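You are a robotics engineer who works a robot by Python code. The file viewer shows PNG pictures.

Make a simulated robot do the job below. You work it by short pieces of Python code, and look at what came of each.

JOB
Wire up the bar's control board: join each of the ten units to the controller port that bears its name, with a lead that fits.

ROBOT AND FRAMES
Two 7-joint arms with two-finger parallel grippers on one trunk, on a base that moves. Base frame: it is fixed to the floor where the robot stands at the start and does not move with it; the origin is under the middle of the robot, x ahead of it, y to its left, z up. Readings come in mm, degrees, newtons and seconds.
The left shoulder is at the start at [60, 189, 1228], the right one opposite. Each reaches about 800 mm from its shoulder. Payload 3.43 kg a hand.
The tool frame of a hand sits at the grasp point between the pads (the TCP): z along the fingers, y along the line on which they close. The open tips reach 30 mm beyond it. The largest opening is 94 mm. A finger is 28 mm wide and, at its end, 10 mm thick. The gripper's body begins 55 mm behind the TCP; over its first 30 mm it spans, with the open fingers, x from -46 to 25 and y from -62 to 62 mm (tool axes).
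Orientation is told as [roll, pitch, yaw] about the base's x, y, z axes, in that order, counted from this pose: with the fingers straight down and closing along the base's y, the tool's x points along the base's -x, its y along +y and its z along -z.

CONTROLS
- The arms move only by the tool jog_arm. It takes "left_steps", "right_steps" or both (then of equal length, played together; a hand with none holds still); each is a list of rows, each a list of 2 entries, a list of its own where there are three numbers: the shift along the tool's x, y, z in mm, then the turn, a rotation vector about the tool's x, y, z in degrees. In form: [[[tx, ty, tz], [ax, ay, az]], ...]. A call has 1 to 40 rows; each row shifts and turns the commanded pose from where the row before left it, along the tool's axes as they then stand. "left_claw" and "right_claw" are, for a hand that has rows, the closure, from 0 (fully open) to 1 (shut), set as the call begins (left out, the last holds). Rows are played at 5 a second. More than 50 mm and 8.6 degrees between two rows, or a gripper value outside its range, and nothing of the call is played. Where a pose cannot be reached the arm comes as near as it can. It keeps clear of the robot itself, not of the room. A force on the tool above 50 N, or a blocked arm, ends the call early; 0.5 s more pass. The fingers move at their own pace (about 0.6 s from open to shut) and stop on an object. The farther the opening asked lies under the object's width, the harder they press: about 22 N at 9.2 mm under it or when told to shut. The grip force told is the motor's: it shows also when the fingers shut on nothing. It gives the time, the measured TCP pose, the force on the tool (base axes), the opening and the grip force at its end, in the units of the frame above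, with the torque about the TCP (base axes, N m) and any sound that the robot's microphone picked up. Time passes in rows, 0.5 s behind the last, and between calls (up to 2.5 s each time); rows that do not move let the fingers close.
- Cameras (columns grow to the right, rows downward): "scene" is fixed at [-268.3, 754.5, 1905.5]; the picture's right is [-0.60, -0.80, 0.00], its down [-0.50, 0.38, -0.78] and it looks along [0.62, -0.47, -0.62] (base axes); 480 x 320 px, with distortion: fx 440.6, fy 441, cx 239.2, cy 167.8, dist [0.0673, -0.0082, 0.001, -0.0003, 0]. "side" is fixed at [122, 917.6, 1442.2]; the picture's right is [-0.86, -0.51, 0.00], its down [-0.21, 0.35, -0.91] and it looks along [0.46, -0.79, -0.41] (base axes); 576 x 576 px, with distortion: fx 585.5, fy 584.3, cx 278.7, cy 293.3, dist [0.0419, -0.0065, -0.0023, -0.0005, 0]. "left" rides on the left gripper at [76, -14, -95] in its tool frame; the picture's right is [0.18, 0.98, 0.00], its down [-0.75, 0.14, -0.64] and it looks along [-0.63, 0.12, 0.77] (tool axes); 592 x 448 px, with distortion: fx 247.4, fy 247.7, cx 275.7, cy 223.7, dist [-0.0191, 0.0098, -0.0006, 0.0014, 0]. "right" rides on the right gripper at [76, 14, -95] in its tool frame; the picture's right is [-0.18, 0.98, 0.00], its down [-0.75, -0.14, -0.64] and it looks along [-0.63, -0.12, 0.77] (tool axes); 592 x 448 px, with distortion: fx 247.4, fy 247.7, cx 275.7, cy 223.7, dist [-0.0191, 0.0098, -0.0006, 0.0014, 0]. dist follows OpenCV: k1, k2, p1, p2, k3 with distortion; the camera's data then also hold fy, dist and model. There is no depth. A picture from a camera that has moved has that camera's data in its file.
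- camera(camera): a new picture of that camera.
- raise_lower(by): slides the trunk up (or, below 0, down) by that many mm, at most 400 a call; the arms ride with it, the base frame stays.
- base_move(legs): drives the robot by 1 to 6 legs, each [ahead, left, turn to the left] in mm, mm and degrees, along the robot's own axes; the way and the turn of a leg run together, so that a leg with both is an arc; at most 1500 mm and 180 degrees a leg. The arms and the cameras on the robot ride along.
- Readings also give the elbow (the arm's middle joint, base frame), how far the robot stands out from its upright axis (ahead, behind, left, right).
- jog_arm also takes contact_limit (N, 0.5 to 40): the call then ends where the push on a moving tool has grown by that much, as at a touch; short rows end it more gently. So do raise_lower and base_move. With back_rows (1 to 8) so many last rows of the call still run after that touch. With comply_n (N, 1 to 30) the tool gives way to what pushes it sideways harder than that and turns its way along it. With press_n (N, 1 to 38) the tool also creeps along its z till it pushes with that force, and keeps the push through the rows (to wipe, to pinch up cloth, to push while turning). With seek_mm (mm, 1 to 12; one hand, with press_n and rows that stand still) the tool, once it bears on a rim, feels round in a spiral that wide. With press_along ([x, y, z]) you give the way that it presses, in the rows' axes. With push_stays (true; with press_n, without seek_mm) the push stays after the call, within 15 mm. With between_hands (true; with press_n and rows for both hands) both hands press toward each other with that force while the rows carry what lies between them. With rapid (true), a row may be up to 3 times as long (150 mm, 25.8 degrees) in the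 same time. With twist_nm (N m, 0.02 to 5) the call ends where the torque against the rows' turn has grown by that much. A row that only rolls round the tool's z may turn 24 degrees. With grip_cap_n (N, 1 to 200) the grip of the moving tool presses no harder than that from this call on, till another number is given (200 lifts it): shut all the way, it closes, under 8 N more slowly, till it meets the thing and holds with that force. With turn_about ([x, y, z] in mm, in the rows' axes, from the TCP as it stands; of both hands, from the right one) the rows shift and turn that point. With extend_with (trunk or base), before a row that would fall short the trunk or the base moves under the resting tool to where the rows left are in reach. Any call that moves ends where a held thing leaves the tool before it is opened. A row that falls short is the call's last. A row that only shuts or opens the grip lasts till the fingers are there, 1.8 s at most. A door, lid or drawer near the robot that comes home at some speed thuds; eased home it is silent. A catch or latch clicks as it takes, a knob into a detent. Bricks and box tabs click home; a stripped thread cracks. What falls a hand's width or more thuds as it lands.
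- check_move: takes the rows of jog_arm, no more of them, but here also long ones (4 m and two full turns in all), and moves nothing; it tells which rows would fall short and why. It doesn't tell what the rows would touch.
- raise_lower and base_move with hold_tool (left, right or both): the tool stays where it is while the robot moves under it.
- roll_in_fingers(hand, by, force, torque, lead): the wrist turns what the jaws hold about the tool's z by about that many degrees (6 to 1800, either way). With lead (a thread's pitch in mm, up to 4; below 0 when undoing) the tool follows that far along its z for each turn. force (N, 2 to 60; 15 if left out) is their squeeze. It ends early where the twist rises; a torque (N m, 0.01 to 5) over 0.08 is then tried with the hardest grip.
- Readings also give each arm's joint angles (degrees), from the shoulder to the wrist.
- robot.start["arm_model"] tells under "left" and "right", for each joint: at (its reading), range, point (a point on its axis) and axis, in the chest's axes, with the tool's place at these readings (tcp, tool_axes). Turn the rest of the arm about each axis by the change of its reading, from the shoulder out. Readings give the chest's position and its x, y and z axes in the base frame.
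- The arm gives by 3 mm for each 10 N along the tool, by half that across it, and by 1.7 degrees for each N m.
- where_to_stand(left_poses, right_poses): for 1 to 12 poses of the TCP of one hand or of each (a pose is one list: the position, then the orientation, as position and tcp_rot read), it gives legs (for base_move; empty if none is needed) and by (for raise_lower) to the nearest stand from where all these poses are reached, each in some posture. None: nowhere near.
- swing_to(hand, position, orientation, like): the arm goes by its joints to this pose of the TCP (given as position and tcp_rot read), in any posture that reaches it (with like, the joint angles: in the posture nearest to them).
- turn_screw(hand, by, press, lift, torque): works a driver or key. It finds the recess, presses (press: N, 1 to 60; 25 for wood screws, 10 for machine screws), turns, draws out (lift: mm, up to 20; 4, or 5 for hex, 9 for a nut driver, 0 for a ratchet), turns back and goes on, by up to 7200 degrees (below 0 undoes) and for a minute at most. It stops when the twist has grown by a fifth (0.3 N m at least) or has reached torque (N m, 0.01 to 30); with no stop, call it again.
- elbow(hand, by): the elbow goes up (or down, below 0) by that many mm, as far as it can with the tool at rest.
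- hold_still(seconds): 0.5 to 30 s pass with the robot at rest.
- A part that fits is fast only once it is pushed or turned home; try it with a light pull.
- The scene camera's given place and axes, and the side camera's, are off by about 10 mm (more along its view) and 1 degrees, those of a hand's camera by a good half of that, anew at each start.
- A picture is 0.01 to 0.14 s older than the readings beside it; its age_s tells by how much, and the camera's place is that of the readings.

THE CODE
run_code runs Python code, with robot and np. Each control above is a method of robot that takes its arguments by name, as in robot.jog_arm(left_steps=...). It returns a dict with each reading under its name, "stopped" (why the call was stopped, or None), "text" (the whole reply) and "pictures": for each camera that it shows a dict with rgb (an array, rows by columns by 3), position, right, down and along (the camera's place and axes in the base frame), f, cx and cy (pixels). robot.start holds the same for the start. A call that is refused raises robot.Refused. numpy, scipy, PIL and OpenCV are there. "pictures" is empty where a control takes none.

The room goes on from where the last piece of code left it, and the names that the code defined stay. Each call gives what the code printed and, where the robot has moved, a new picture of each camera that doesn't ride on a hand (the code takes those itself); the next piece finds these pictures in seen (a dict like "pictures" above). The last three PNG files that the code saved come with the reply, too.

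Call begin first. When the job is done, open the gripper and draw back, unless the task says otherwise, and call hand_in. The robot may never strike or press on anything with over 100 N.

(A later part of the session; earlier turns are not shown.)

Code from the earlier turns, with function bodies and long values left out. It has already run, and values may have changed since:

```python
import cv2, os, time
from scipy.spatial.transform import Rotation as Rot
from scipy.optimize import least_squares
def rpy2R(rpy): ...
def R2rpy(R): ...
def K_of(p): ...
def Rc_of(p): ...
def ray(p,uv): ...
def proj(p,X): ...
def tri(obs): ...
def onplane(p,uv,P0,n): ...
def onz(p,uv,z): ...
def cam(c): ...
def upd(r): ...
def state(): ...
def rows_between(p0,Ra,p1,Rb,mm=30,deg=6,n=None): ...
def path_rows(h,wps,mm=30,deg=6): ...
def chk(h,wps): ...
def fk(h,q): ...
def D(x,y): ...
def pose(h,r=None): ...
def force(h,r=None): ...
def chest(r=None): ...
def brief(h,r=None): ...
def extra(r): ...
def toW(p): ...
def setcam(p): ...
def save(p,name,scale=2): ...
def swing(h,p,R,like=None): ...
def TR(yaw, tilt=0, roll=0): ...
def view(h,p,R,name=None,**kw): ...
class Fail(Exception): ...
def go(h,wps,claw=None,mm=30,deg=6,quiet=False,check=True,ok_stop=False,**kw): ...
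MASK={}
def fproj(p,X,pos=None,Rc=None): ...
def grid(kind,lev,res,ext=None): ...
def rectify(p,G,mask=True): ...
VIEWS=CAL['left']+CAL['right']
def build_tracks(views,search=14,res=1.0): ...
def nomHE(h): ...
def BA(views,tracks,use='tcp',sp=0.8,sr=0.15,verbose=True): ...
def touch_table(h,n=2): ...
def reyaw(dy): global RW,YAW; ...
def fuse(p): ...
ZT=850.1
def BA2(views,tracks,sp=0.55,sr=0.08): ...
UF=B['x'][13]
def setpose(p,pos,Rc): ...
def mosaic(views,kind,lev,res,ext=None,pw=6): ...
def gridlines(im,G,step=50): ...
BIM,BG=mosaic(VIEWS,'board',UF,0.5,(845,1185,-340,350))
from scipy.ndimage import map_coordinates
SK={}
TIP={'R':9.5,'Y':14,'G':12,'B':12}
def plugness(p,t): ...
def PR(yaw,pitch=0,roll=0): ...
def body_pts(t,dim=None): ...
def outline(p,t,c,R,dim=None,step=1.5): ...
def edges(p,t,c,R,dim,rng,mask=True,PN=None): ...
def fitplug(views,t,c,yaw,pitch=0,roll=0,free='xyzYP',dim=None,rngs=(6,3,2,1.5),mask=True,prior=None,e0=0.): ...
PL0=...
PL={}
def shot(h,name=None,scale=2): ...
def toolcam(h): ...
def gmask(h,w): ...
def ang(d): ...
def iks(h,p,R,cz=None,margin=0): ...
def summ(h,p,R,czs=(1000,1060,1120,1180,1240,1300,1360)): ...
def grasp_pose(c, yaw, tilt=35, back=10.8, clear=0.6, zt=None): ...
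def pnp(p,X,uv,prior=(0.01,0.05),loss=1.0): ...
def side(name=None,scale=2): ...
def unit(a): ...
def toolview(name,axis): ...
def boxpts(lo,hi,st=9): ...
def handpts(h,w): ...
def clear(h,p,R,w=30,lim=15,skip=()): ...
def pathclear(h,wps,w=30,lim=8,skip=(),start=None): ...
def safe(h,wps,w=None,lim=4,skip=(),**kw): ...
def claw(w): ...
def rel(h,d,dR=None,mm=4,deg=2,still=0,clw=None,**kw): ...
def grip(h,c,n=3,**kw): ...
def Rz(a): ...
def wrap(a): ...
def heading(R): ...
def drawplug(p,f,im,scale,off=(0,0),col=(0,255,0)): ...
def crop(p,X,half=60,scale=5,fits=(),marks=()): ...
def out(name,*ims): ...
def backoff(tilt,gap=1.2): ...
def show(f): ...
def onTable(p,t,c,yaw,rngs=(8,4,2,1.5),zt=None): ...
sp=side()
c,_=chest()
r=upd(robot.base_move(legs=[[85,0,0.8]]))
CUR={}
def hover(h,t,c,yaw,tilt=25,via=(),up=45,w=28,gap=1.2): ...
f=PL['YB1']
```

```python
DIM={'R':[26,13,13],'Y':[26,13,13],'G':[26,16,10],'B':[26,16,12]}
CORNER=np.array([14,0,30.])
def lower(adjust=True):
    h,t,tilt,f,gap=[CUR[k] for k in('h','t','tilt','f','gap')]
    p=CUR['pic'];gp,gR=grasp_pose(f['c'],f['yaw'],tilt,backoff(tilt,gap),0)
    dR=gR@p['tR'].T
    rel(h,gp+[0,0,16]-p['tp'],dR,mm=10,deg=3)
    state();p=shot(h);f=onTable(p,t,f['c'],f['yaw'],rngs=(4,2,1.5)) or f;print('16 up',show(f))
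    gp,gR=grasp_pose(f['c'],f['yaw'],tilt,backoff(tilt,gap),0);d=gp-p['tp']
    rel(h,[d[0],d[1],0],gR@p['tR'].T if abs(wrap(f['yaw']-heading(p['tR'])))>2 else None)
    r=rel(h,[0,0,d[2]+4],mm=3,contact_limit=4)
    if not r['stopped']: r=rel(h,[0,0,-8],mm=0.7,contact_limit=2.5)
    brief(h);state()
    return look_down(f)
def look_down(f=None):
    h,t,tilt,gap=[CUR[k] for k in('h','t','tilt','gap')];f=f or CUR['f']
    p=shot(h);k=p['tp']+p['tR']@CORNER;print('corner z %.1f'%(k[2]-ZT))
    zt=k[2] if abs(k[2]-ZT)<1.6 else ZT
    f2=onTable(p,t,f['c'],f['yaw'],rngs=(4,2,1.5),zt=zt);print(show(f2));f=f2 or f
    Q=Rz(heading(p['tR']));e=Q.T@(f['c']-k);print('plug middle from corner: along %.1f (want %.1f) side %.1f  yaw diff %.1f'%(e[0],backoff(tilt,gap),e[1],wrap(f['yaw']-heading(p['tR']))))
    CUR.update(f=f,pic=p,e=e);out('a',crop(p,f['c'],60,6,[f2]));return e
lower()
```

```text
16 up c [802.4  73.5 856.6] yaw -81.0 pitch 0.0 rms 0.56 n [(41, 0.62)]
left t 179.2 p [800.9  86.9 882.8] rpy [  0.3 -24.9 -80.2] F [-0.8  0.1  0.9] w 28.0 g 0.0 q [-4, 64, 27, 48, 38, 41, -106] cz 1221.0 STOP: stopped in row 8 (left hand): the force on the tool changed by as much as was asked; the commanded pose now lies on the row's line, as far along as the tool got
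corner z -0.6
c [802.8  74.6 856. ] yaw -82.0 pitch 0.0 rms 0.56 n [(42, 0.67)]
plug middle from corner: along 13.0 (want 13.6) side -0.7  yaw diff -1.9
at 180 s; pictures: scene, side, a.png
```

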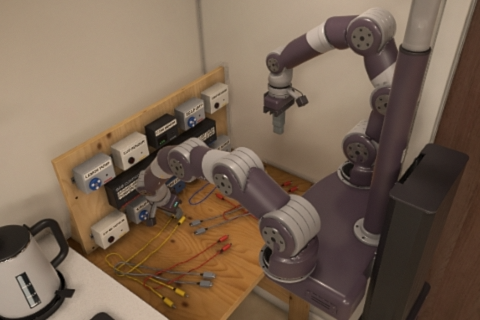

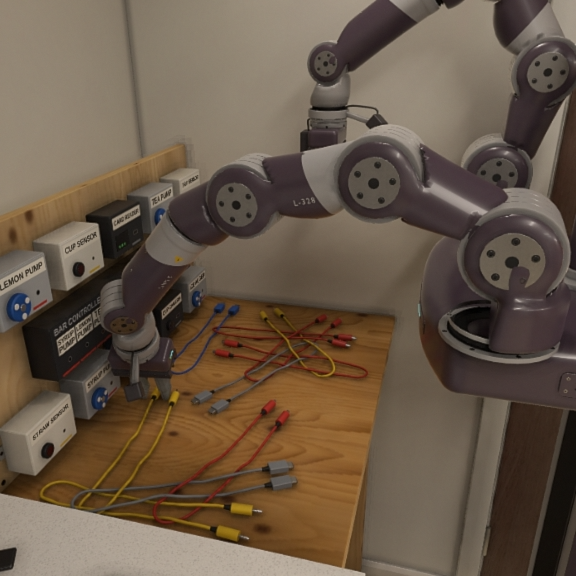

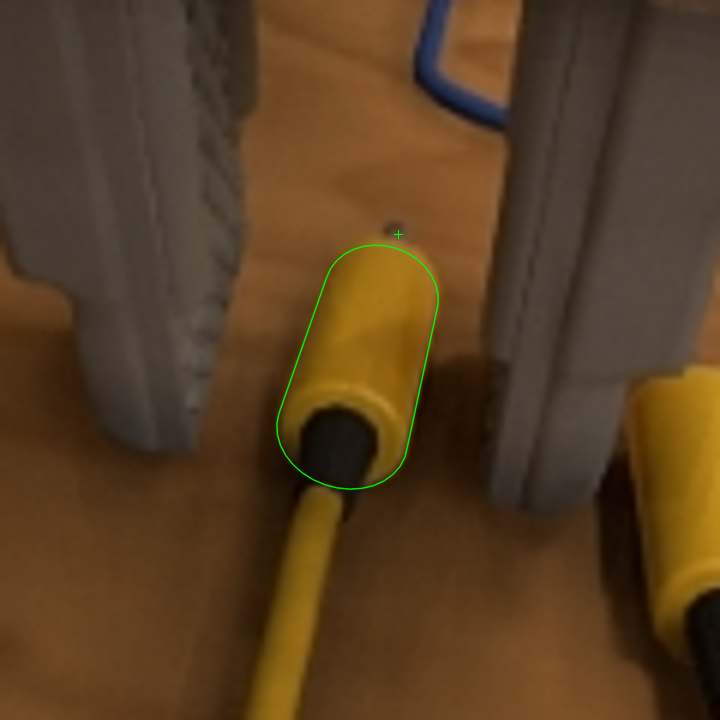

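```python
def edges2(p,t,c,R,dim,rng,mask=True,PN=None):
    o=outline(p,t,c,R,dim,step=1.0)
    if o is None: return None
    pts,ns=o;P=body_pts(t,dim);a=pts[:,0].astype(int);b=pts[:,1].astype(int);s=pts[:,2:3]
    uv=fproj(p,c+(P[a]*(1-s)+P[b]*s)@R.T);ds=np.arange(-rng-1.5,rng+1.51,0.25)
    Q=uv[:,None]+ns[:,None]*ds[None,:,None];co=[Q[...,1],Q[...,0]]
    S=map_coordinates(PN,co,order=1,cval=np.nan)
    im=p['rgb'].astype(np.float32)
    C=np.stack([map_coordinates(im[...,k],co,order=1) for k in range(3)],-1)
    ok=np.isfinite(S).all(1)
    if mask and p['name'] in MASK: ok&=(map_coordinates(p.get('mask',MASK[p['name']]),co,order=0)>0).all(1)
    Gm=np.linalg.norm(C[:,6:]-C[:,:-6],axis=-1);dm=ds[3:-3]
    keep=[];tg=[]
    for i in np.where(ok)[0]:
        g=Gm[i];js=[j for j in range(3,len(g)-3) if g[j]>=g[j-1] and g[j]>g[j+1] and g[j]>9 and S[i,j-3]>0.2 and S[i,j+9]<min(0.3,S[i,j-3]-0.6)]
        if not js: continue
        j=max(js,key=lambda j:g[j]/(1+(dm[j]/rng)**2));w=np.maximum(g[j-3:j+4]-g[j-3:j+4].min(),1e-6);d=(w*dm[j-3:j+4]).sum()/w.sum()
        keep.append(i);tg.append(uv[i]+ns[i]*d)
    if len(keep)<8: return None
    return a[keep],b[keep],s[keep],ns[keep],np.array(tg),len(keep)/len(pts)
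def fitplug(views,t,c,yaw,pitch=0,roll=0,free='xyzYP',dim=None,rngs=(6,3,2,1.5),mask=True,prior=None,e0=0.):
    x=np.r_[c,yaw,pitch,roll,dim if dim is not None else DIM[t],0].astype(float);idx=['xyzYPRLWHe'.index(k) for k in free];x00=x.copy()
    views=[p for p in views if outline(p,t,x[:3],PR(*x[3:6]),x[6:9]) is not None];PN=[plugness(p,t) for p in views]
    for rng in rngs:
        fn=edges if rng>2 else edges2
        E=[(p,fn(p,t,x[:3],PR(*x[3:6]),x[6:9],rng,mask,pn)) for p,pn in zip(views,PN)];E=[(p,e) for p,e in E if e is not None and e[5]>0.15]
        if not E: return None
        RC=[Rc_of(p) for p,e in E]
        def f(y):
            z=x.copy();z[idx]=y;P=body_pts(t,z[6:9])@PR(*z[3:6]).T+z[:3]
            r=[((fproj(p,P[e[0]]*(1-e[2])+P[e[1]]*e[2],None,Rc)-e[4])*e[3]).sum(1)+z[9] for (p,e),Rc in zip(E,RC)]
            return np.nan_to_num(np.concatenate(r+[(y-x00[idx])*(0.02 if prior is None else np.array(prior))]),nan=50)
        s=least_squares(f,x[idx],loss='soft_l1' if rng>2 else 'cauchy',f_scale=0.5,max_nfev=30);x[idx]=s.x
    return dict(t=t,c=x[:3],yaw=x[3],pitch=x[4],roll=x[5],dim=x[6:9],e=x[9],rms=float(np.sqrt(np.mean(s.fun**2))),n=[(p['id'],round(e[5],2)) for p,e in E],E=E)
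for k in['YB1','YB2','GB1','GB2','RA1','RA2','RB1','RB2','BL1','BL2','YC1']:
    t=k[0];f=PL[k];r=fitplug(VIEWS,t,f['c'],f['yaw'],free='xyzYPLW'+('H' if t in'GB' else ''),rngs=(2,2,1.5))
    print(k,r['c'],'%.1f %.1f'%(r['yaw'],r['pitch']),r['dim'],'rms %.2f'%(r['rms']),len(r['n']))
```

```text
YB1 [802.39  73.17 856.5 ] -80.5 -1.6 [27.5  12.07 13.  ] rms 0.38 11
YB2 [765.38  83.14 856.85] -76.6 -1.5 [26.99 11.9  13.  ] rms 0.34 10
GB1 [719.35  63.66 854.92] 62.8 1.3 [26.69 16.07  9.76] rms 0.41 11
GB2 [681.23  82.32 855.42] 65.2 -0.9 [26.52 16.12  9.35] rms 0.44 9
RA1 [600.68  65.39 856.45] -104.2 -0.5 [27.42 12.61 13.  ] rms 0.37 7
RA2 [570.    89.66 856.42] -100.2 -0.3 [27.29 12.59 13.  ] rms 0.51 6
RB1 [737.71 -87.   856.93] -8.2 -2.1 [26.82 12.65 13.  ] rms 0.46 11
RB2 [ 735.16 -126.16  855.96] -6.8 -0.6 [27.22 12.58 13.  ] rms 0.38 10
BL1 [ 819.26 -275.48  855.65] -88.9 -1.2 [26.62 16.49 11.81] rms 0.24 10
BL2 [ 783.73 -273.38  856.1 ] -91.9 -3.2 [26.54 16.63 11.81] rms 0.25 10
YC1 [ 707.27 -262.    857.82] -55.6 -2.4 [27.29 12.53 13.  ] rms 0.39 6
at 180 s; pictures: none, as the robot has not moved
```

```python
DIM={'R':[27,12.6,12.6],'Y':[27,12,12],'G':[26.5,16,9.6],'B':[26.5,16.4,11.8]}
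def backoff(tilt,gap=1.2): return 28*np.cos(np.radians(tilt))+gap-13.5
def drawplug(p,f,im,scale,off=(0,0),col=(0,255,0)):
    R=PR(f['yaw'],f['pitch'],f['roll']);uv=fproj(p,f['c']+body_pts(f['t'],f['dim'])@R.T)
    T=lambda uv:((np.array([591,447])-uv+.5)*scale-.5-off if p['name']!='side' else (uv+.5)*scale-.5-off)
    cv2.polylines(im,[(cv2.convexHull(T(uv).astype(np.float32))*16).astype(np.int32)],True,col,1,cv2.LINE_AA,4)
    a=T(fproj(p,f['c']+R[:,0]*(f['dim'][0]/2+TIP[f['t']])));cv2.drawMarker(im,(int(round(a[0])),int(round(a[1]))),col,cv2.MARKER_CROSS,9,1)
def onTable(p,t,c,yaw,rngs=(8,4,2,1.5),zt=None):
    return fitplug([p],t,[c[0],c[1],(ZT if zt is None else zt)+DIM[t][2]/2],yaw,free='xyY',rngs=rngs)
e=look_down();i0=crop(CUR['pic'],CUR['f']['c'],50,6,[CUR['f']])
grip('left',1.0,6);brief('left');p1=shot('left')
rel('left',[0,0,25],mm=3,contact_limit=4);state();brief('left');p2=shot('left')
out('a',i0,crop(p1,p1['tp']+p1['tR']@[0,0,28],50,6),crop(p2,p2['tp']+p2['tR']@[0,0,28],50,6))
```

```text
corner z -0.6
c [802.6  73.8 855.5] yaw -82.4 pitch 0.0 rms 0.67 n [(43, 0.53)]
plug middle from corner: along 13.8 (want 13.1) side -1.0  yaw diff -2.3
left t 181.2 p [800.8  87.3 882.7] rpy [  0.3 -24.9 -80.2] F [-0.1  0.3 -0.4] w 11.8 g 22.1 q [-4, 64, 27, 48, 38, 41, -106] cz 1221.0 
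left t 183.9 p [801.7  85.8 908.5] rpy [  0.3 -24.9 -80.2] F [ 0.5 -0.1  0.1] w 11.8 g 21.8 q [-4, 60, 27, 51, 37, 42, -104] cz 1221.0
at 184 s; pictures: scene, side, a.png
```

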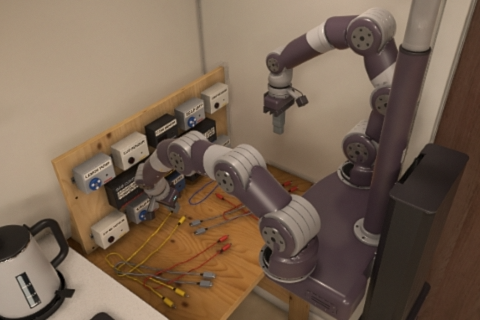

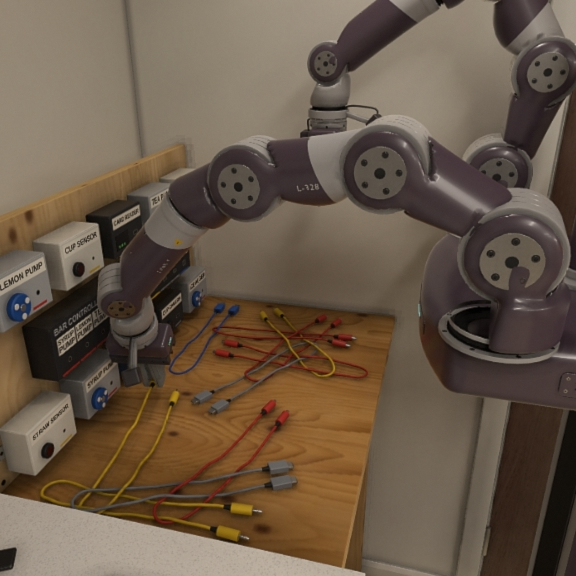

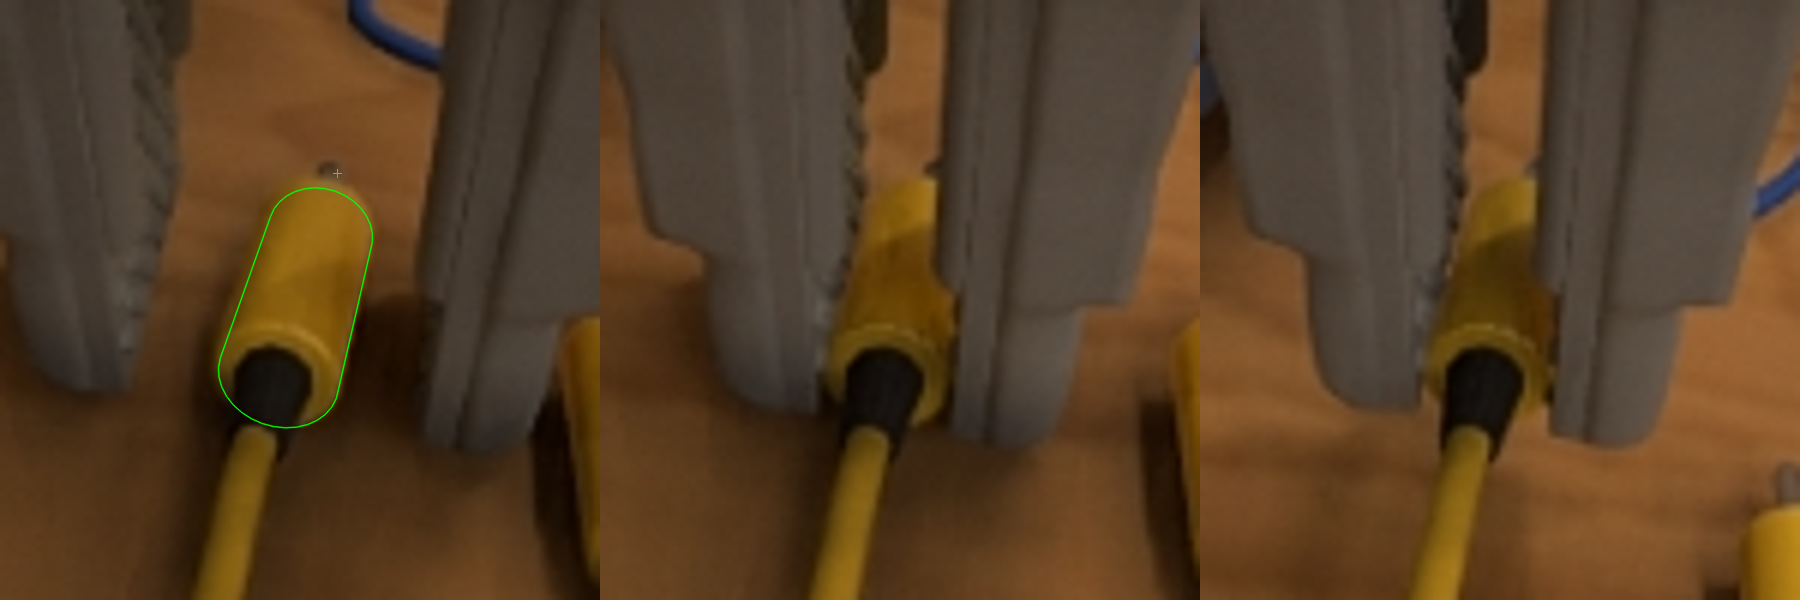

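```python
def set_held(along=None,hgt=None,pitch=0.):
    t,tilt=CUR['t'],CUR['tilt'];R=TR(0,tilt)
    along=CUR['e'][0] if along is None else along;hgt=DIM[t][2]/2 if hgt is None else hgt
    CUR['ct']=CORNER+R.T@np.array([along,0,hgt]);CUR['Rt']=R.T@PR(0,pitch)
def held_fit(p):
    R=p['tR']@CUR['Rt'];y,pt,ro=Rot.from_matrix(R).as_euler('ZYX',degrees=True)
    return dict(t=CUR['t'],c=p['tp']+p['tR']@CUR['ct'],yaw=y,pitch=-pt,roll=ro,dim=DIM[CUR['t']])
def tip_t(): return CUR['ct']+CUR['Rt'][:,0]*(DIM[CUR['t']][0]/2+TIP[CUR['t']])
def ins_pose(k,stand):
    R=CUR['Rt'].T;return SK[k]-[stand,0,0]-R@tip_t(),R
# board features for registration
BGR=cv2.GaussianBlur(cv2.cvtColor(BIM,cv2.COLOR_RGB2GRAY).astype(np.float32),(0,0),0.8)
ok=np.zeros(BGR.shape,np.uint8);vv,zz=BG[...,1],BG[...,2]
ok|=(vv<238)&(vv>-215)&(zz>978)&(zz<1054)
for i in range(5):
    v=254-132*i
    for z in(896.9,1120.15):
        ok|=((vv<v+66)&(vv>v-24)&(zz>z+24)&(zz<z+44))|((vv<v+17)&(vv>v-20)&(zz>z-19)&(zz<z+44))
ok&=cv2.erode((BIM.max(-1)>0).astype(np.uint8),np.ones((31,31),np.uint8))
BF=cv2.goodFeaturesToTrack(BGR,600,0.004,14,mask=ok,blockSize=9).reshape(-1,2).astype(int);print(len(BF))
def register(p,search=8,W=12,verbose=True):
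    im,m,uv=rectify(p,BG,mask=False)
    if p['name'] in MASK: m=cv2.remap(p.get('mask',MASK[p['name']]),uv[...,0],uv[...,1],cv2.INTER_NEAREST)>0
    g=cv2.GaussianBlur(cv2.cvtColor(im,cv2.COLOR_RGB2GRAY).astype(np.float32),(0,0),0.8);X=[];U=[]
    for x,y in BF:
        a=W+search
        if y-a<0 or x-a<0 or y+a+1>g.shape[0] or x+a+1>g.shape[1] or not m[y-W-3:y+W+4,x-W-3:x+W+4].all(): continue
        J=np.array([uv[y,x+2]-uv[y,x-2],uv[y+2,x]-uv[y-2,x]])/2
        if np.linalg.svd(J)[1][1]<0.55: continue
        cc=cv2.matchTemplate(g[y-a:y+a+1,x-a:x+a+1],BGR[y-W:y+W+1,x-W:x+W+1],cv2.TM_CCOEFF_NORMED)
        _,mx,_,(i,j)=cv2.minMaxLoc(cc)
        if mx<0.85 or i in(0,2*search) or j in(0,2*search): continue
        di=0.5*(cc[j,i-1]-cc[j,i+1])/(cc[j,i-1]-2*mx+cc[j,i+1]);dj=0.5*(cc[j-1,i]-cc[j+1,i])/(cc[j-1,i]-2*mx+cc[j+1,i])
        X.append(BG[y,x]);U.append(fproj(p,BG[y,x]+np.array([0,-(i+di-search)*.5,-(j+dj-search)*.5])))
    if len(X)<4: print('register: only',len(X));return False
    pos,Rc,x,e=pnp(p,np.array(X),np.array(U),prior=(0.3/0.7,0.3/0.1),loss=0.4)
    t0=p['tp'].copy();setpose(p,pos,Rc)
    if verbose: print('register n',len(X),'med %.2f'%np.median(e),'dtcp',(p['tp']-t0).round(2),'drot',x[3:].round(2))
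    return True
def aim(k,name='a'):
    h=CUR['h'];p=shot(h);register(p);tip=p['tp']+p['tR']@tip_t();ax=p['tR']@CUR['Rt'][:,0]
    e=SK[k]-tip;print('socket - tip',e.round(2),'axis yaw %.1f pitch %.1f'%(np.degrees(np.arctan2(ax[1],ax[0])),np.degrees(np.arcsin(ax[2]))))
    CUR['pic']=p;f=held_fit(p);out(name,crop(p,f['c'],50,7,[f],[SK[k]]),crop(p,f['c'],50,7));return e
set_held(14.2)
ip,iR=ins_pose('b0',25)
safe('left',[([765,110,945],TR(-65,25)),([750,230,945],TR(-15,25)),(ip,iR)],contact_limit=4)
state();e=aim('b0');save(CUR['pic'],'b')
```

```text
335
left t 193.7 p [790.  254.5 923.2] rpy [ -0.1 -25.   -0.1] F [-0.8  0.5  1.1] w 11.8 g 21.9 q [7, 45, 31, 78, 70, 3, -76] cz 1222.3 
register n 11 med 0.17 dtcp [ 0.18 -0.29 -0.3 ] drot [-0.02  0.02 -0.03]
socket - tip [26.29 -0.58  1.21] axis yaw -0.2 pitch -0.0
at 194 s; pictures: scene, side, a.png, b.png
```

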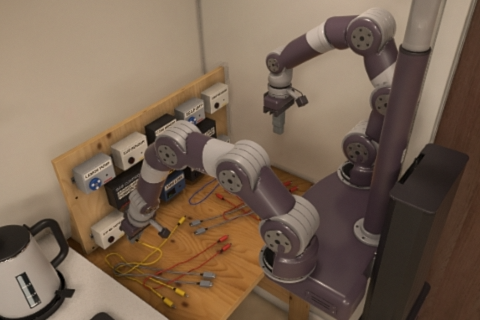

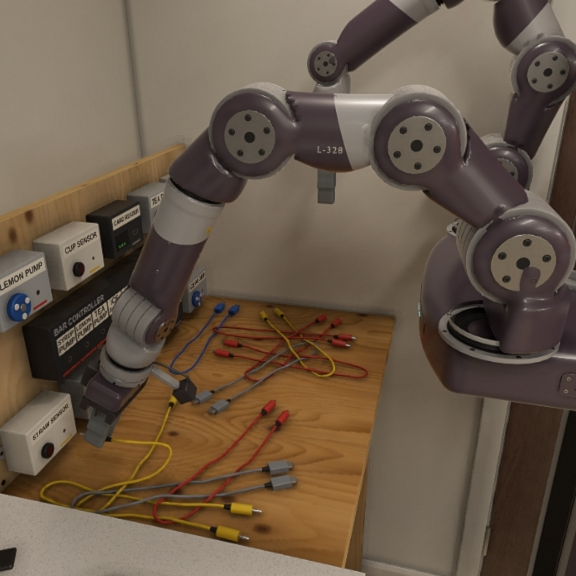

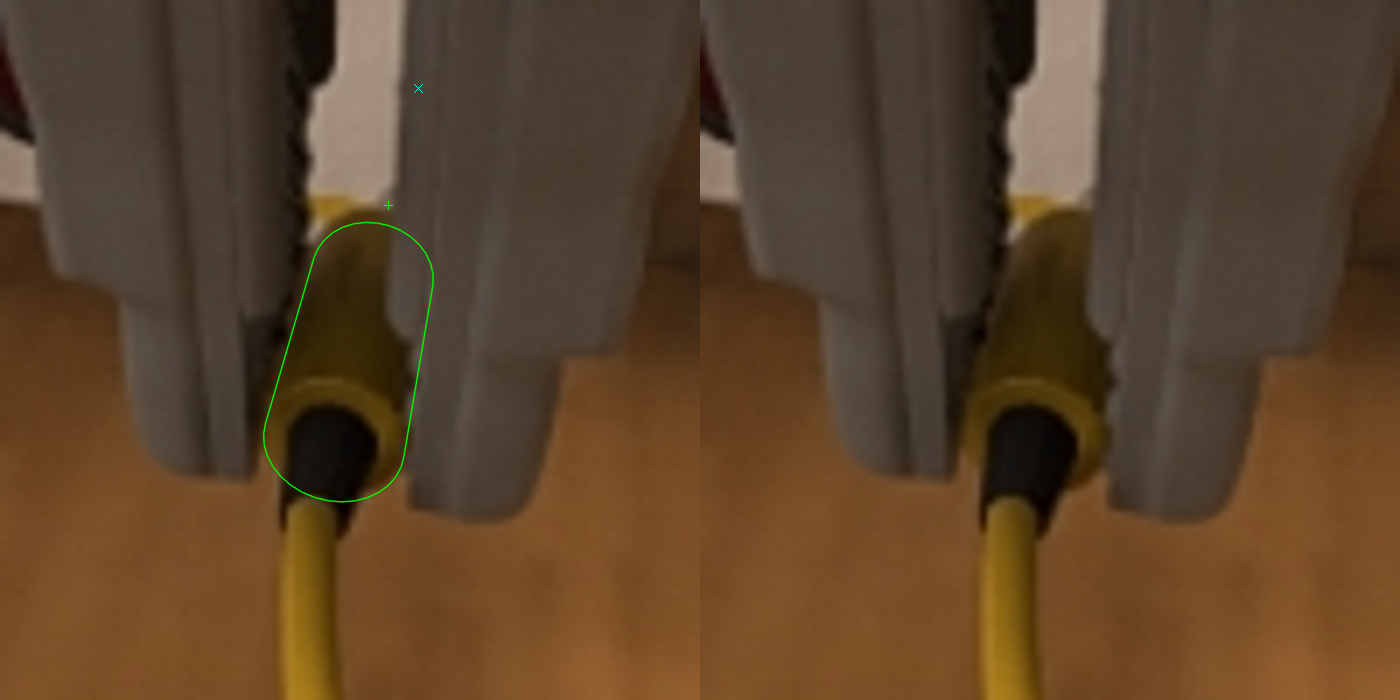

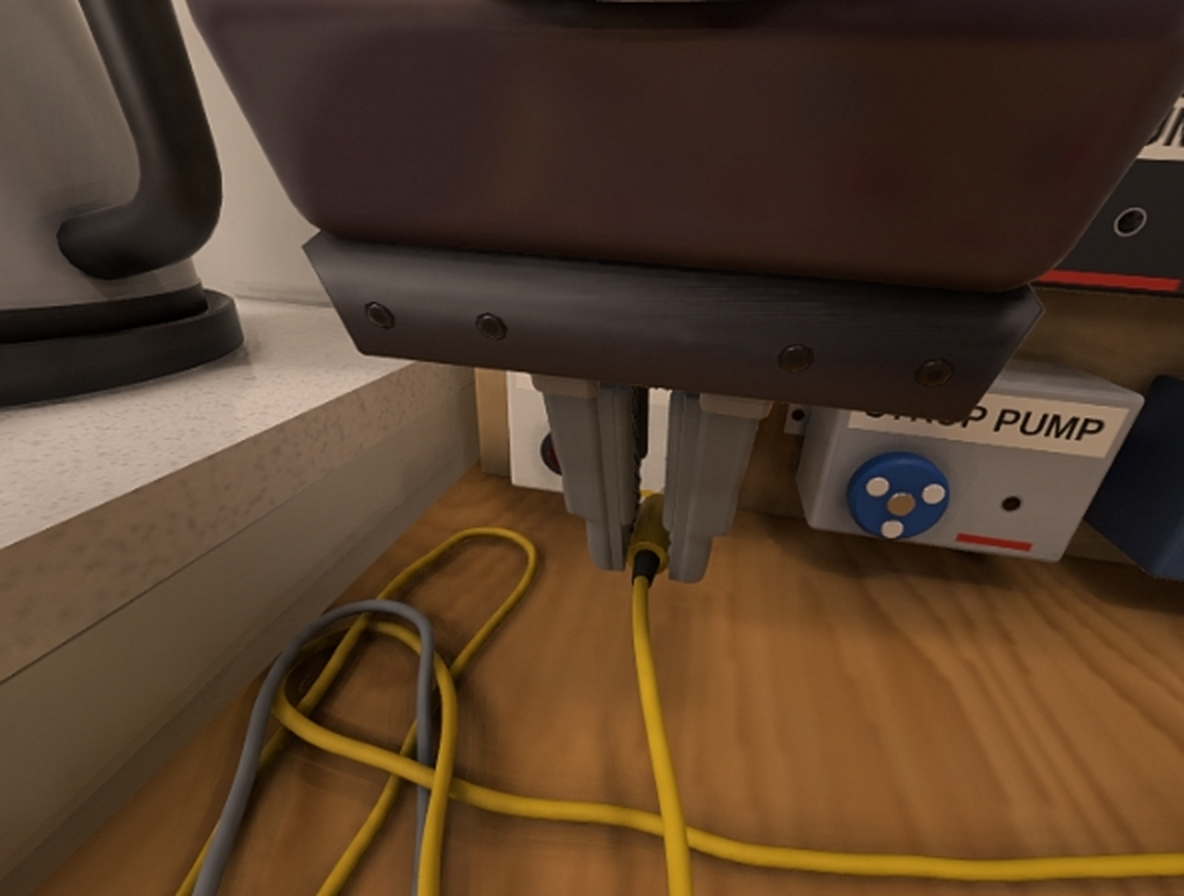

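```python
tgt=([770,110,945],TR(75,25));print(summ('right',*tgt),clear('right',*tgt,w=94))
safe('right',[([620,-100,1100],TR(20,20)),([730,60,1000],TR(65,25)),tgt],claw=0)
state();q=shot('right','b');register(q);e=aim('b0','c');f=held_fit(CUR['pic']);sp=side()
T=f['c']+[20,0,0]
out('a',crop(q,T,35,9,[f],[SK['b0']]),crop(q,T,35,9),crop(sp,T,35,9))
```

```text
| 1000: - | 1060: q6 45..51 q5 26 q7 -67 | 1120: q6 39..51 q5 27 q7 -69 | 1180: q6 34..51 q5 29 q7 -71 | 1240: q6 30..47 q5 32 q7 -75 | 1300: q6 28..43 q5 34 q7 -78 | 1360: q6 28..40 q5 36 q7 -80 []
right t 198.5 p [771.2 109.  944.7] rpy [  0.1 -25.   74.6] F [0.6 0.2 0.7] w 93.4 g 0.0 q [-23, 54, 39, 40, 34, 36, -78] cz 1237.6 
register n 8 med 0.07 dtcp [ 0.94 -0.19  0.88] drot [-0.05 -0.05 -0.01]
register n 11 med 0.14 dtcp [ 0.07  0.18 -0.63] drot [-0.01  0.04 -0.02]
socket - tip [25.59 -1.5   1.76] axis yaw -0.2 pitch -0.1
at 199 s; pictures: scene, side, b.png, c.png, a.png
```

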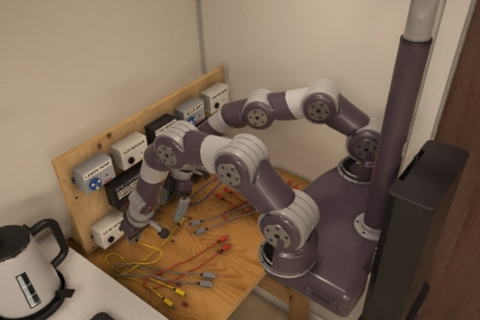

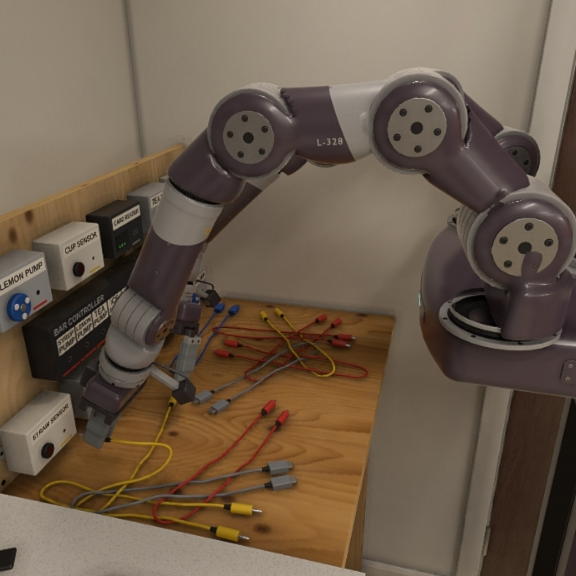

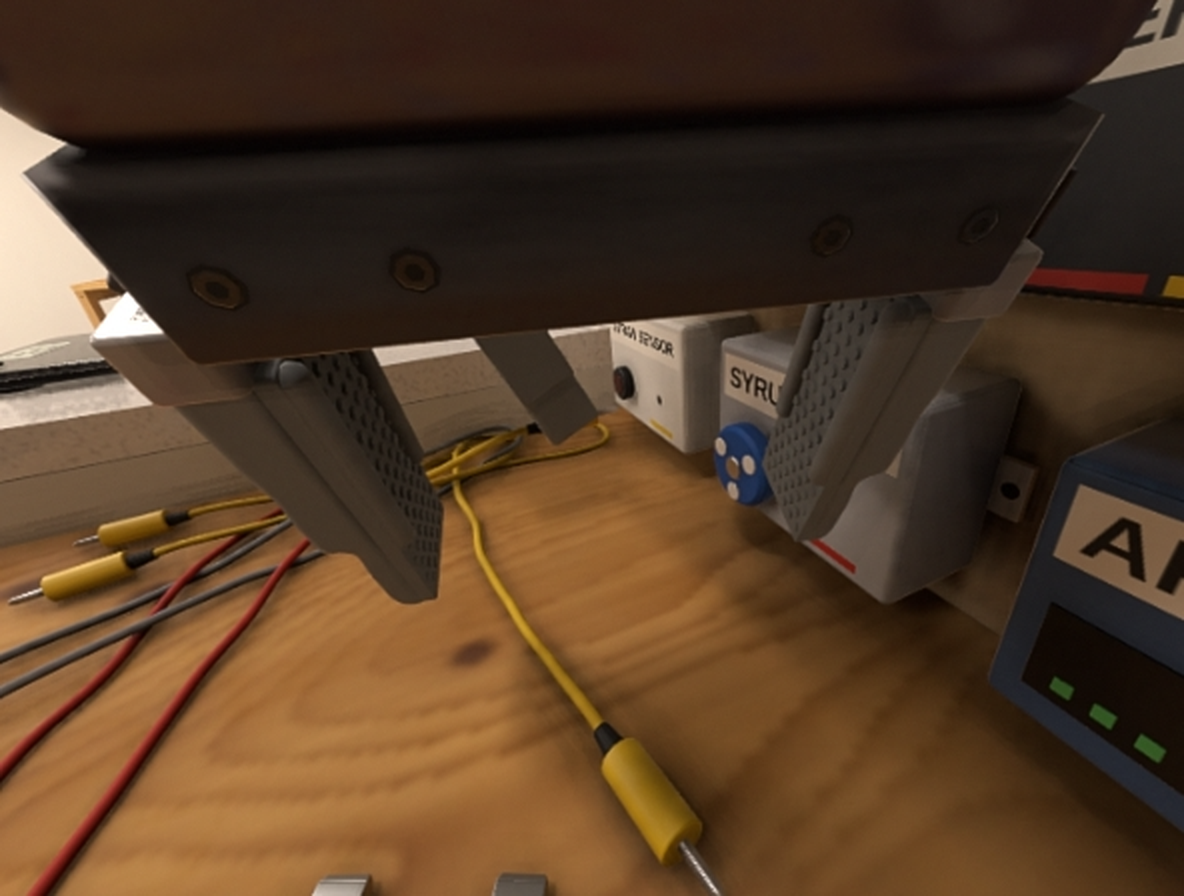

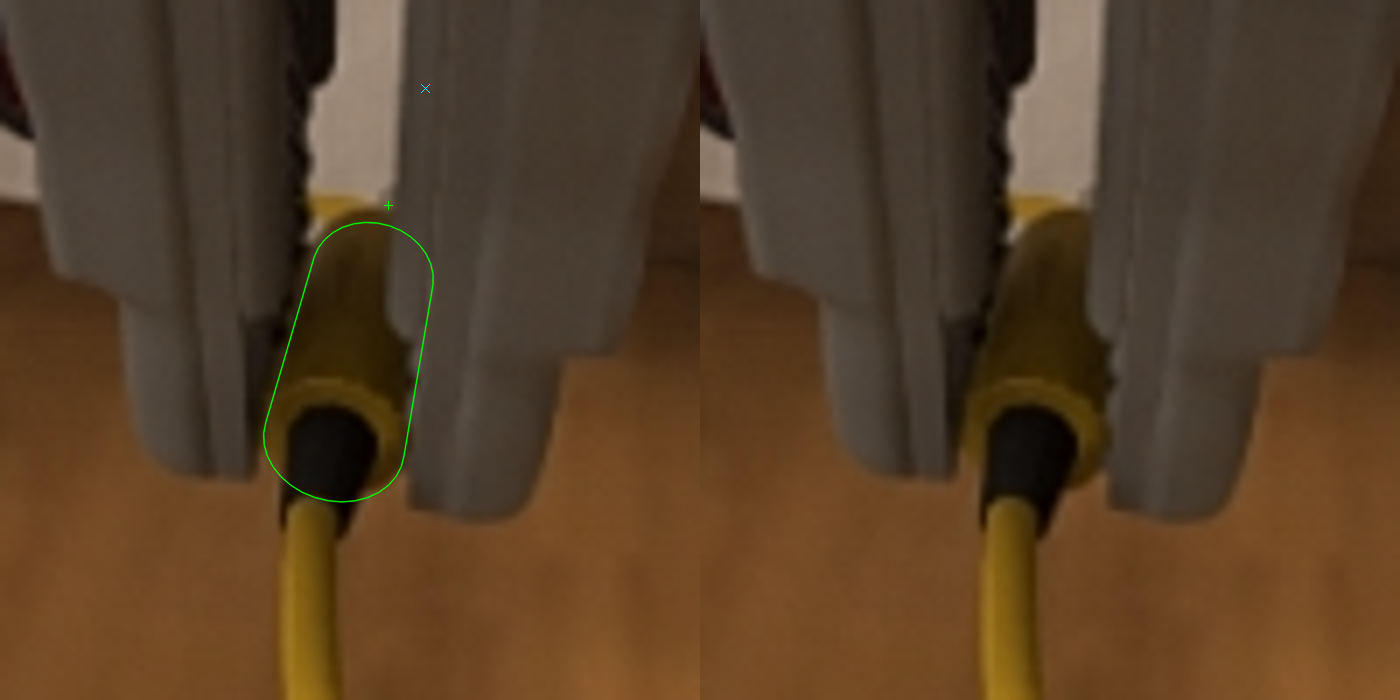

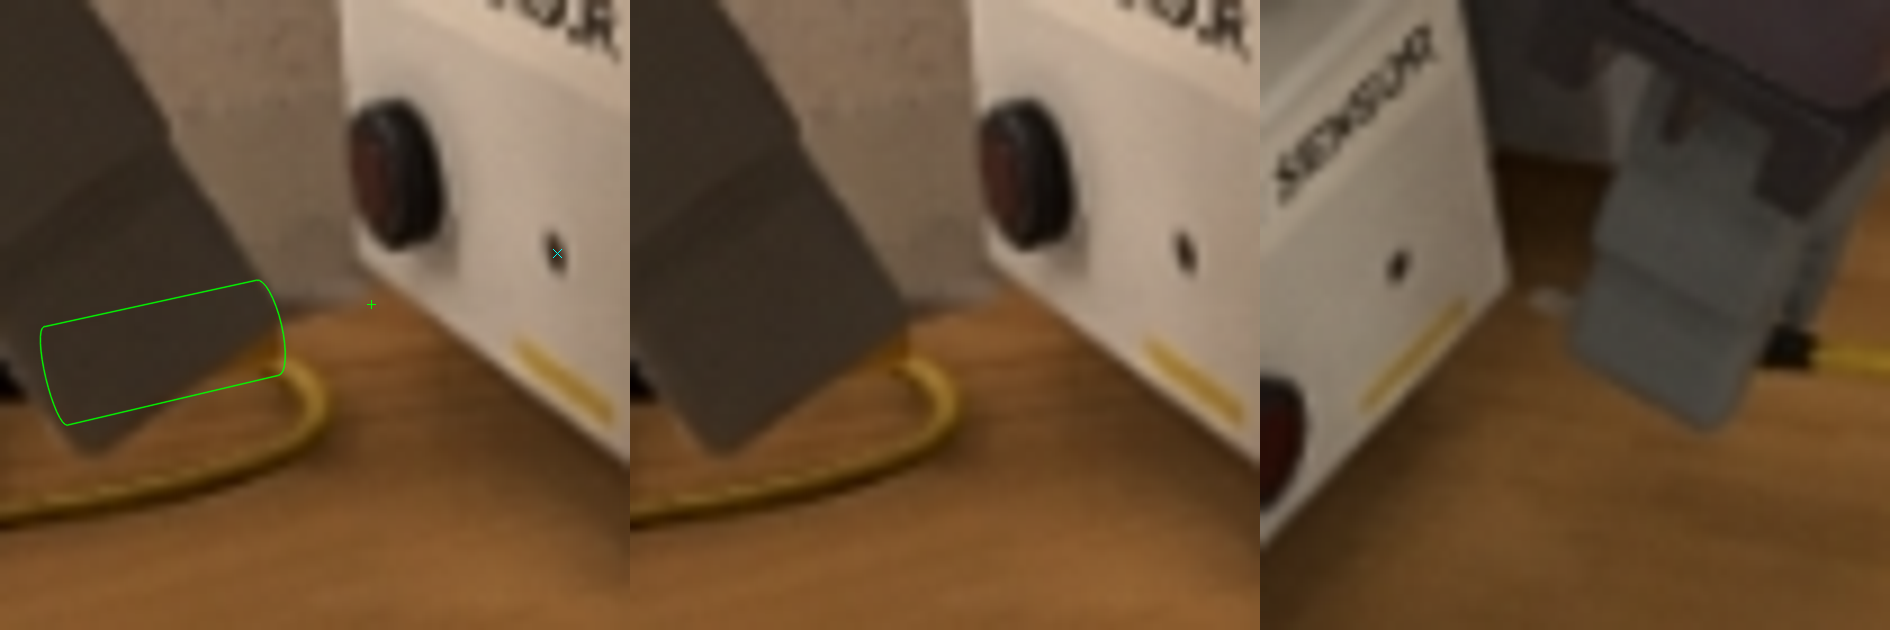

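```python
set_held(14.0,7.1)
r=upd(robot.raise_lower(by=-100,hold_tool='both'));brief('left');brief('right');extra(r)
state();e=aim('b0')
def align(k,stand=4,tol=0.25,n=4):
    h=CUR['h'];e=CUR.get('last_e')
    for i in range(n):
        e=aim(k);p=CUR['pic'];dR=CUR['Rt'].T@p['tR'].T;a=np.degrees(Rot.from_matrix(dR).magnitude())
        d=e-[stand,0,0]
        if np.abs(d[1:]).max()<tol and abs(d[0])<1 and a<0.8: break
        if i==n-1: break
        if a>0.5:
            d=SK[k]-[stand,0,0]-CUR['Rt'].T@tip_t()-p['tp'];r=rel(h,d,dR,mm=3,contact_limit=4)
        else: r=rel(h,d,mm=3,contact_limit=4)
        if r['stopped']: brief(h);raise Fail('touch on approach')
        state()
    brief(h);return e
e=align('b0')
```

```text
left t 200.9 p [789.7 255.  922.6] rpy [ -0.1 -25.   -0.1] F [ 0.1  0.1 -0.5] w 11.8 g 21.9 q [7, 45, 36, 74, 72, 3, -78] cz 1235.6 
right t 200.9 p [772.7 110.4 947.4] rpy [  0.1 -25.   74.6] F [ 0.2 -0.5 -0.2] w 93.4 g 0.1 q [-23, 53, 41, 38, 33, 37, -76] cz 1235.6 
   >> right hand out of reach, approached as far as the arm can: row 1
register n 11 med 0.17 dtcp [ 0.33 -0.35  0.23] drot [-0.06 -0.01 -0.04]
socket - tip [25.94 -1.01 -0.14] axis yaw -0.2 pitch -0.0
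register n 11 med 0.20 dtcp [ 0.32 -0.33  0.27] drot [-0.04 -0.02 -0.04]
socket - tip [25.94 -1.04 -0.18] axis yaw -0.2 pitch -0.0
register n 14 med 0.18 dtcp [ 0.54 -0.44  0.02] drot [-0.06 -0.03 -0.09]
socket - tip [ 4.75  0.88 -0.31] axis yaw -0.3 pitch -0.0
register n 12 med 0.16 dtcp [ 0.41 -0.65 -0.45] drot [-0.03 -0.   -0.05]
socket - tip [ 4.18 -0.01 -0.36] axis yaw -0.3 pitch 0.0
register n 12 med 0.15 dtcp [ 0.42 -0.65 -0.42] drot [-0.02 -0.   -0.06]
socket - tip [ 4.18 -0.01 -0.33] axis yaw -0.3 pitch 0.0
left t 206.8 p [810.9 254.4 924.1] rpy [ -0.1 -25.   -0.2] F [-0.1 -0.3 -1.3] w 11.8 g 22.3 q [6, 57, 15, 82, 66, 3, -72] cz 1235.6
at 207 s; pictures: scene, side, a.png
```

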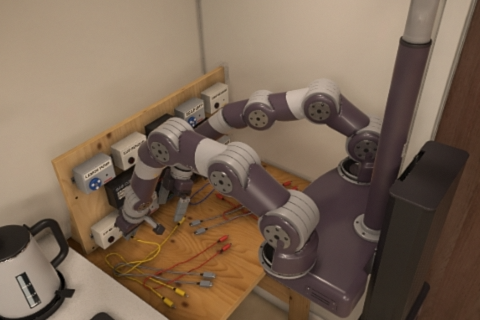

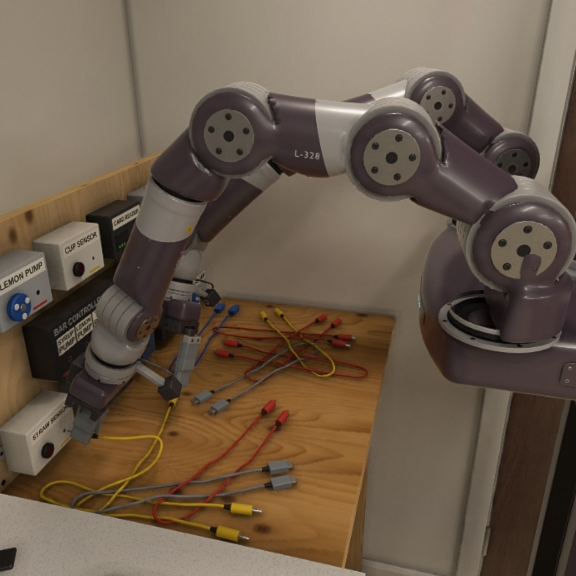

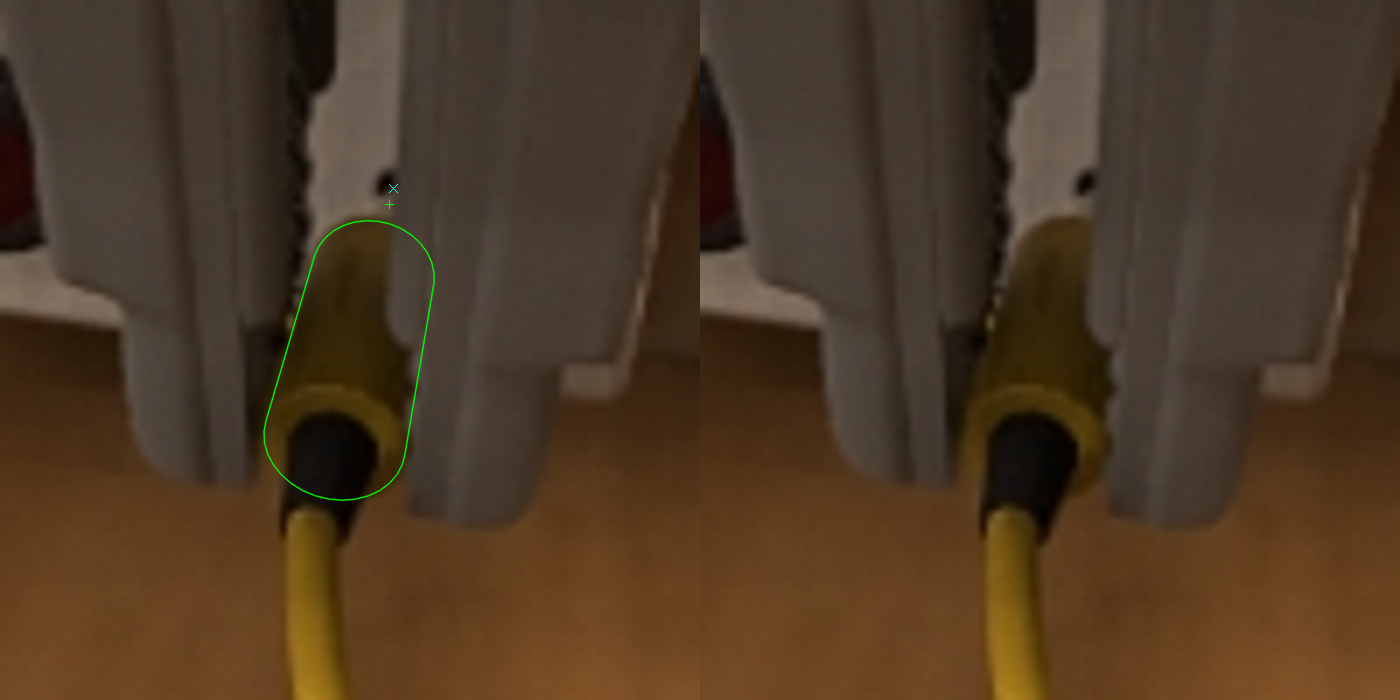

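```python
rel('left',[-20,0,0],mm=5)
safe('right',[([730,50,1010],TR(60,25)),([640,-150,1100],TR(10,25)),([600,-190,1180],TR(0,30))],claw=0.7)
r=upd(robot.raise_lower(by=-100,hold_tool='left'));brief('left');brief('right');extra(r)
state();e=align('b0')
```

```text
right t 212.6 p [ 595.3 -189.1 1178.3] rpy [  0.2 -30.1  -0.3] F [-0.4 -0.5 -0.8] w 28.5 g 0.1 q [4, -13, 20, 134, 18, 8, -22] cz 1242.9 
left t 215.7 p [792.  253.7 924. ] rpy [ -0.1 -25.   -0.2] F [0.3 0.3 0. ] w 11.8 g 21.4 q [7, 48, 14, 91, 60, 3, -67] cz 1188.0 
right t 215.7 p [ 596.2 -189.1 1109.3] rpy [  0.2 -30.1  -0.3] F [ 0.3 -0.3 -0.4] w 28.5 g 0.0 q [4, -19, 34, 128, 20, 8, -23] cz 1188.0 
   >> right hand out of reach, approached as far as the arm can: row 1
register n 12 med 0.14 dtcp [-0.09 -0.93 -0.31] drot [-0.02  0.01 -0.08]
socket - tip [23.7   0.43 -0.7 ] axis yaw -0.3 pitch -0.0
register n 11 med 0.13 dtcp [ 0.52 -0.37 -0.07] drot [-0.03 -0.03 -0.01]
socket - tip [ 3.15 -0.69  1.13] axis yaw -0.3 pitch 0.0
register n 12 med 0.13 dtcp [ 0.51 -1.01 -0.35] drot [-0.04 -0.02 -0.05]
socket - tip [ 4.3   0.33 -0.65] axis yaw -0.3 pitch 0.0
register n 13 med 0.11 dtcp [ 0.47 -0.19 -0.18] drot [ 0.01 -0.03 -0.04]
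socket - tip [4.54 0.17 0.34] axis yaw -0.3 pitch -0.0
left t 221.4 p [810.5 253.9 922.4] rpy [ -0.2 -25.   -0.2] F [-0.2 -0.4 -0.1] w 11.8 g 21.7 q [6, 61, -7, 98, 39, 4, -45] cz 1188.0
at 221 s; pictures: scene, side, a.png
```

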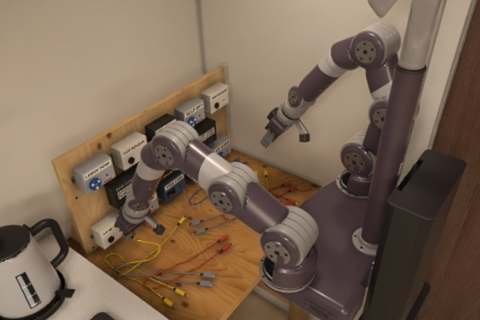

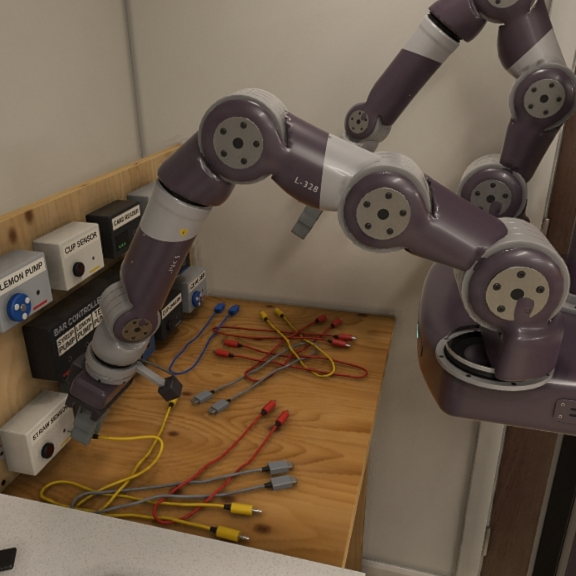

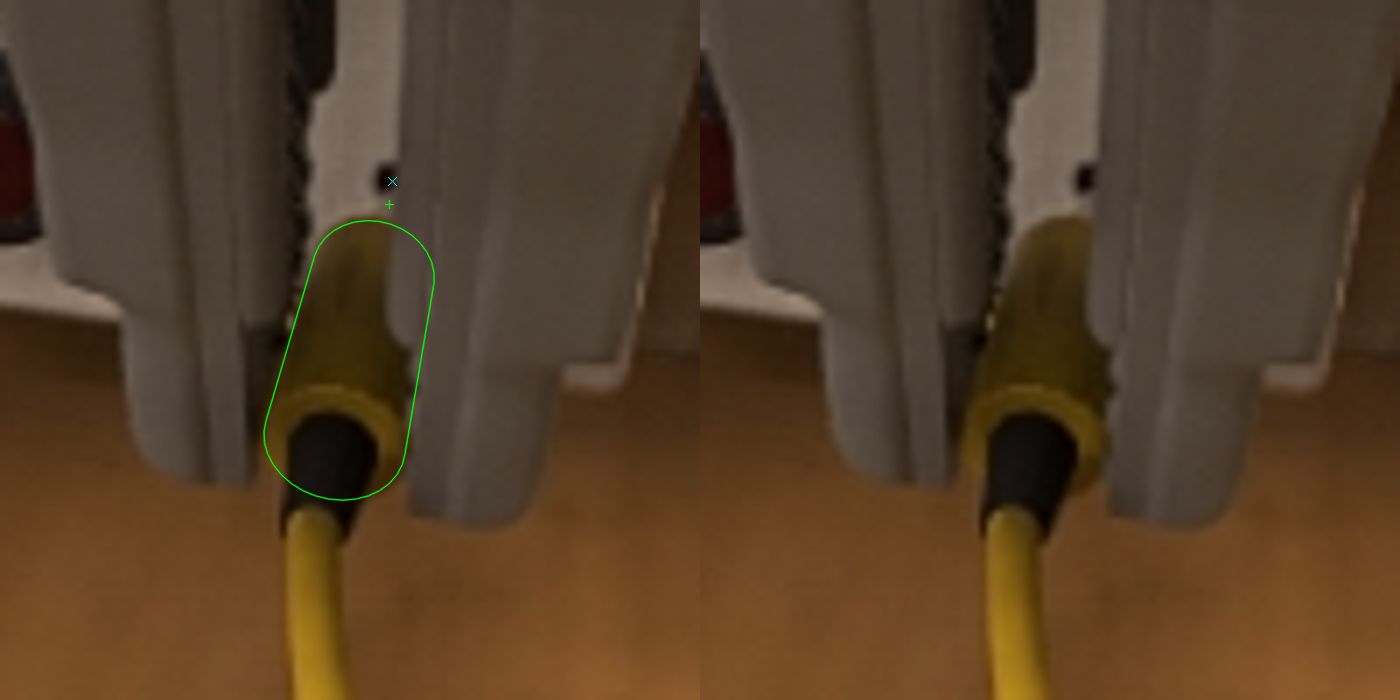

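```python
r=rel('left',[20,0,0],mm=1,contact_limit=6);brief('left');extra(r);print(r['left_torque'])
state();brief('left');e=aim('b0')
```

```text
left t 225.2 p [825.4 254.1 923.1] rpy [  0.  -24.6  -0.5] F [-1.7 -1.2 -0.4] w 11.8 g 21.6 q [6, 64, -10, 95, 23, 7, -29] cz 1188.0 STOP: stopped in row 17 (left hand): the force on the tool changed by as much as was asked; the commanded pose now lies on the row's line, as far along as the tool got
   >> stopped in row 17 (left hand): the force on the tool changed by as much as was asked; the commanded pose now lies on the row's line, as far along as the tool got
[-0.08, 0.06, -0.04]
left t 225.8 p [825.4 254.1 923.1] rpy [  0.  -24.6  -0.5] F [-2.1 -1.7 -1.4] w 11.8 g 22.4 q [6, 64, -10, 95, 23, 7, -29] cz 1188.0 
register n 12 med 0.18 dtcp [-0.08 -0.66 -0.61] drot [ 0.   -0.02 -0.04]
socket - tip [-8.48  0.22  0.75] axis yaw -0.6 pitch -0.4
at 226 s; pictures: scene, side, a.png
```

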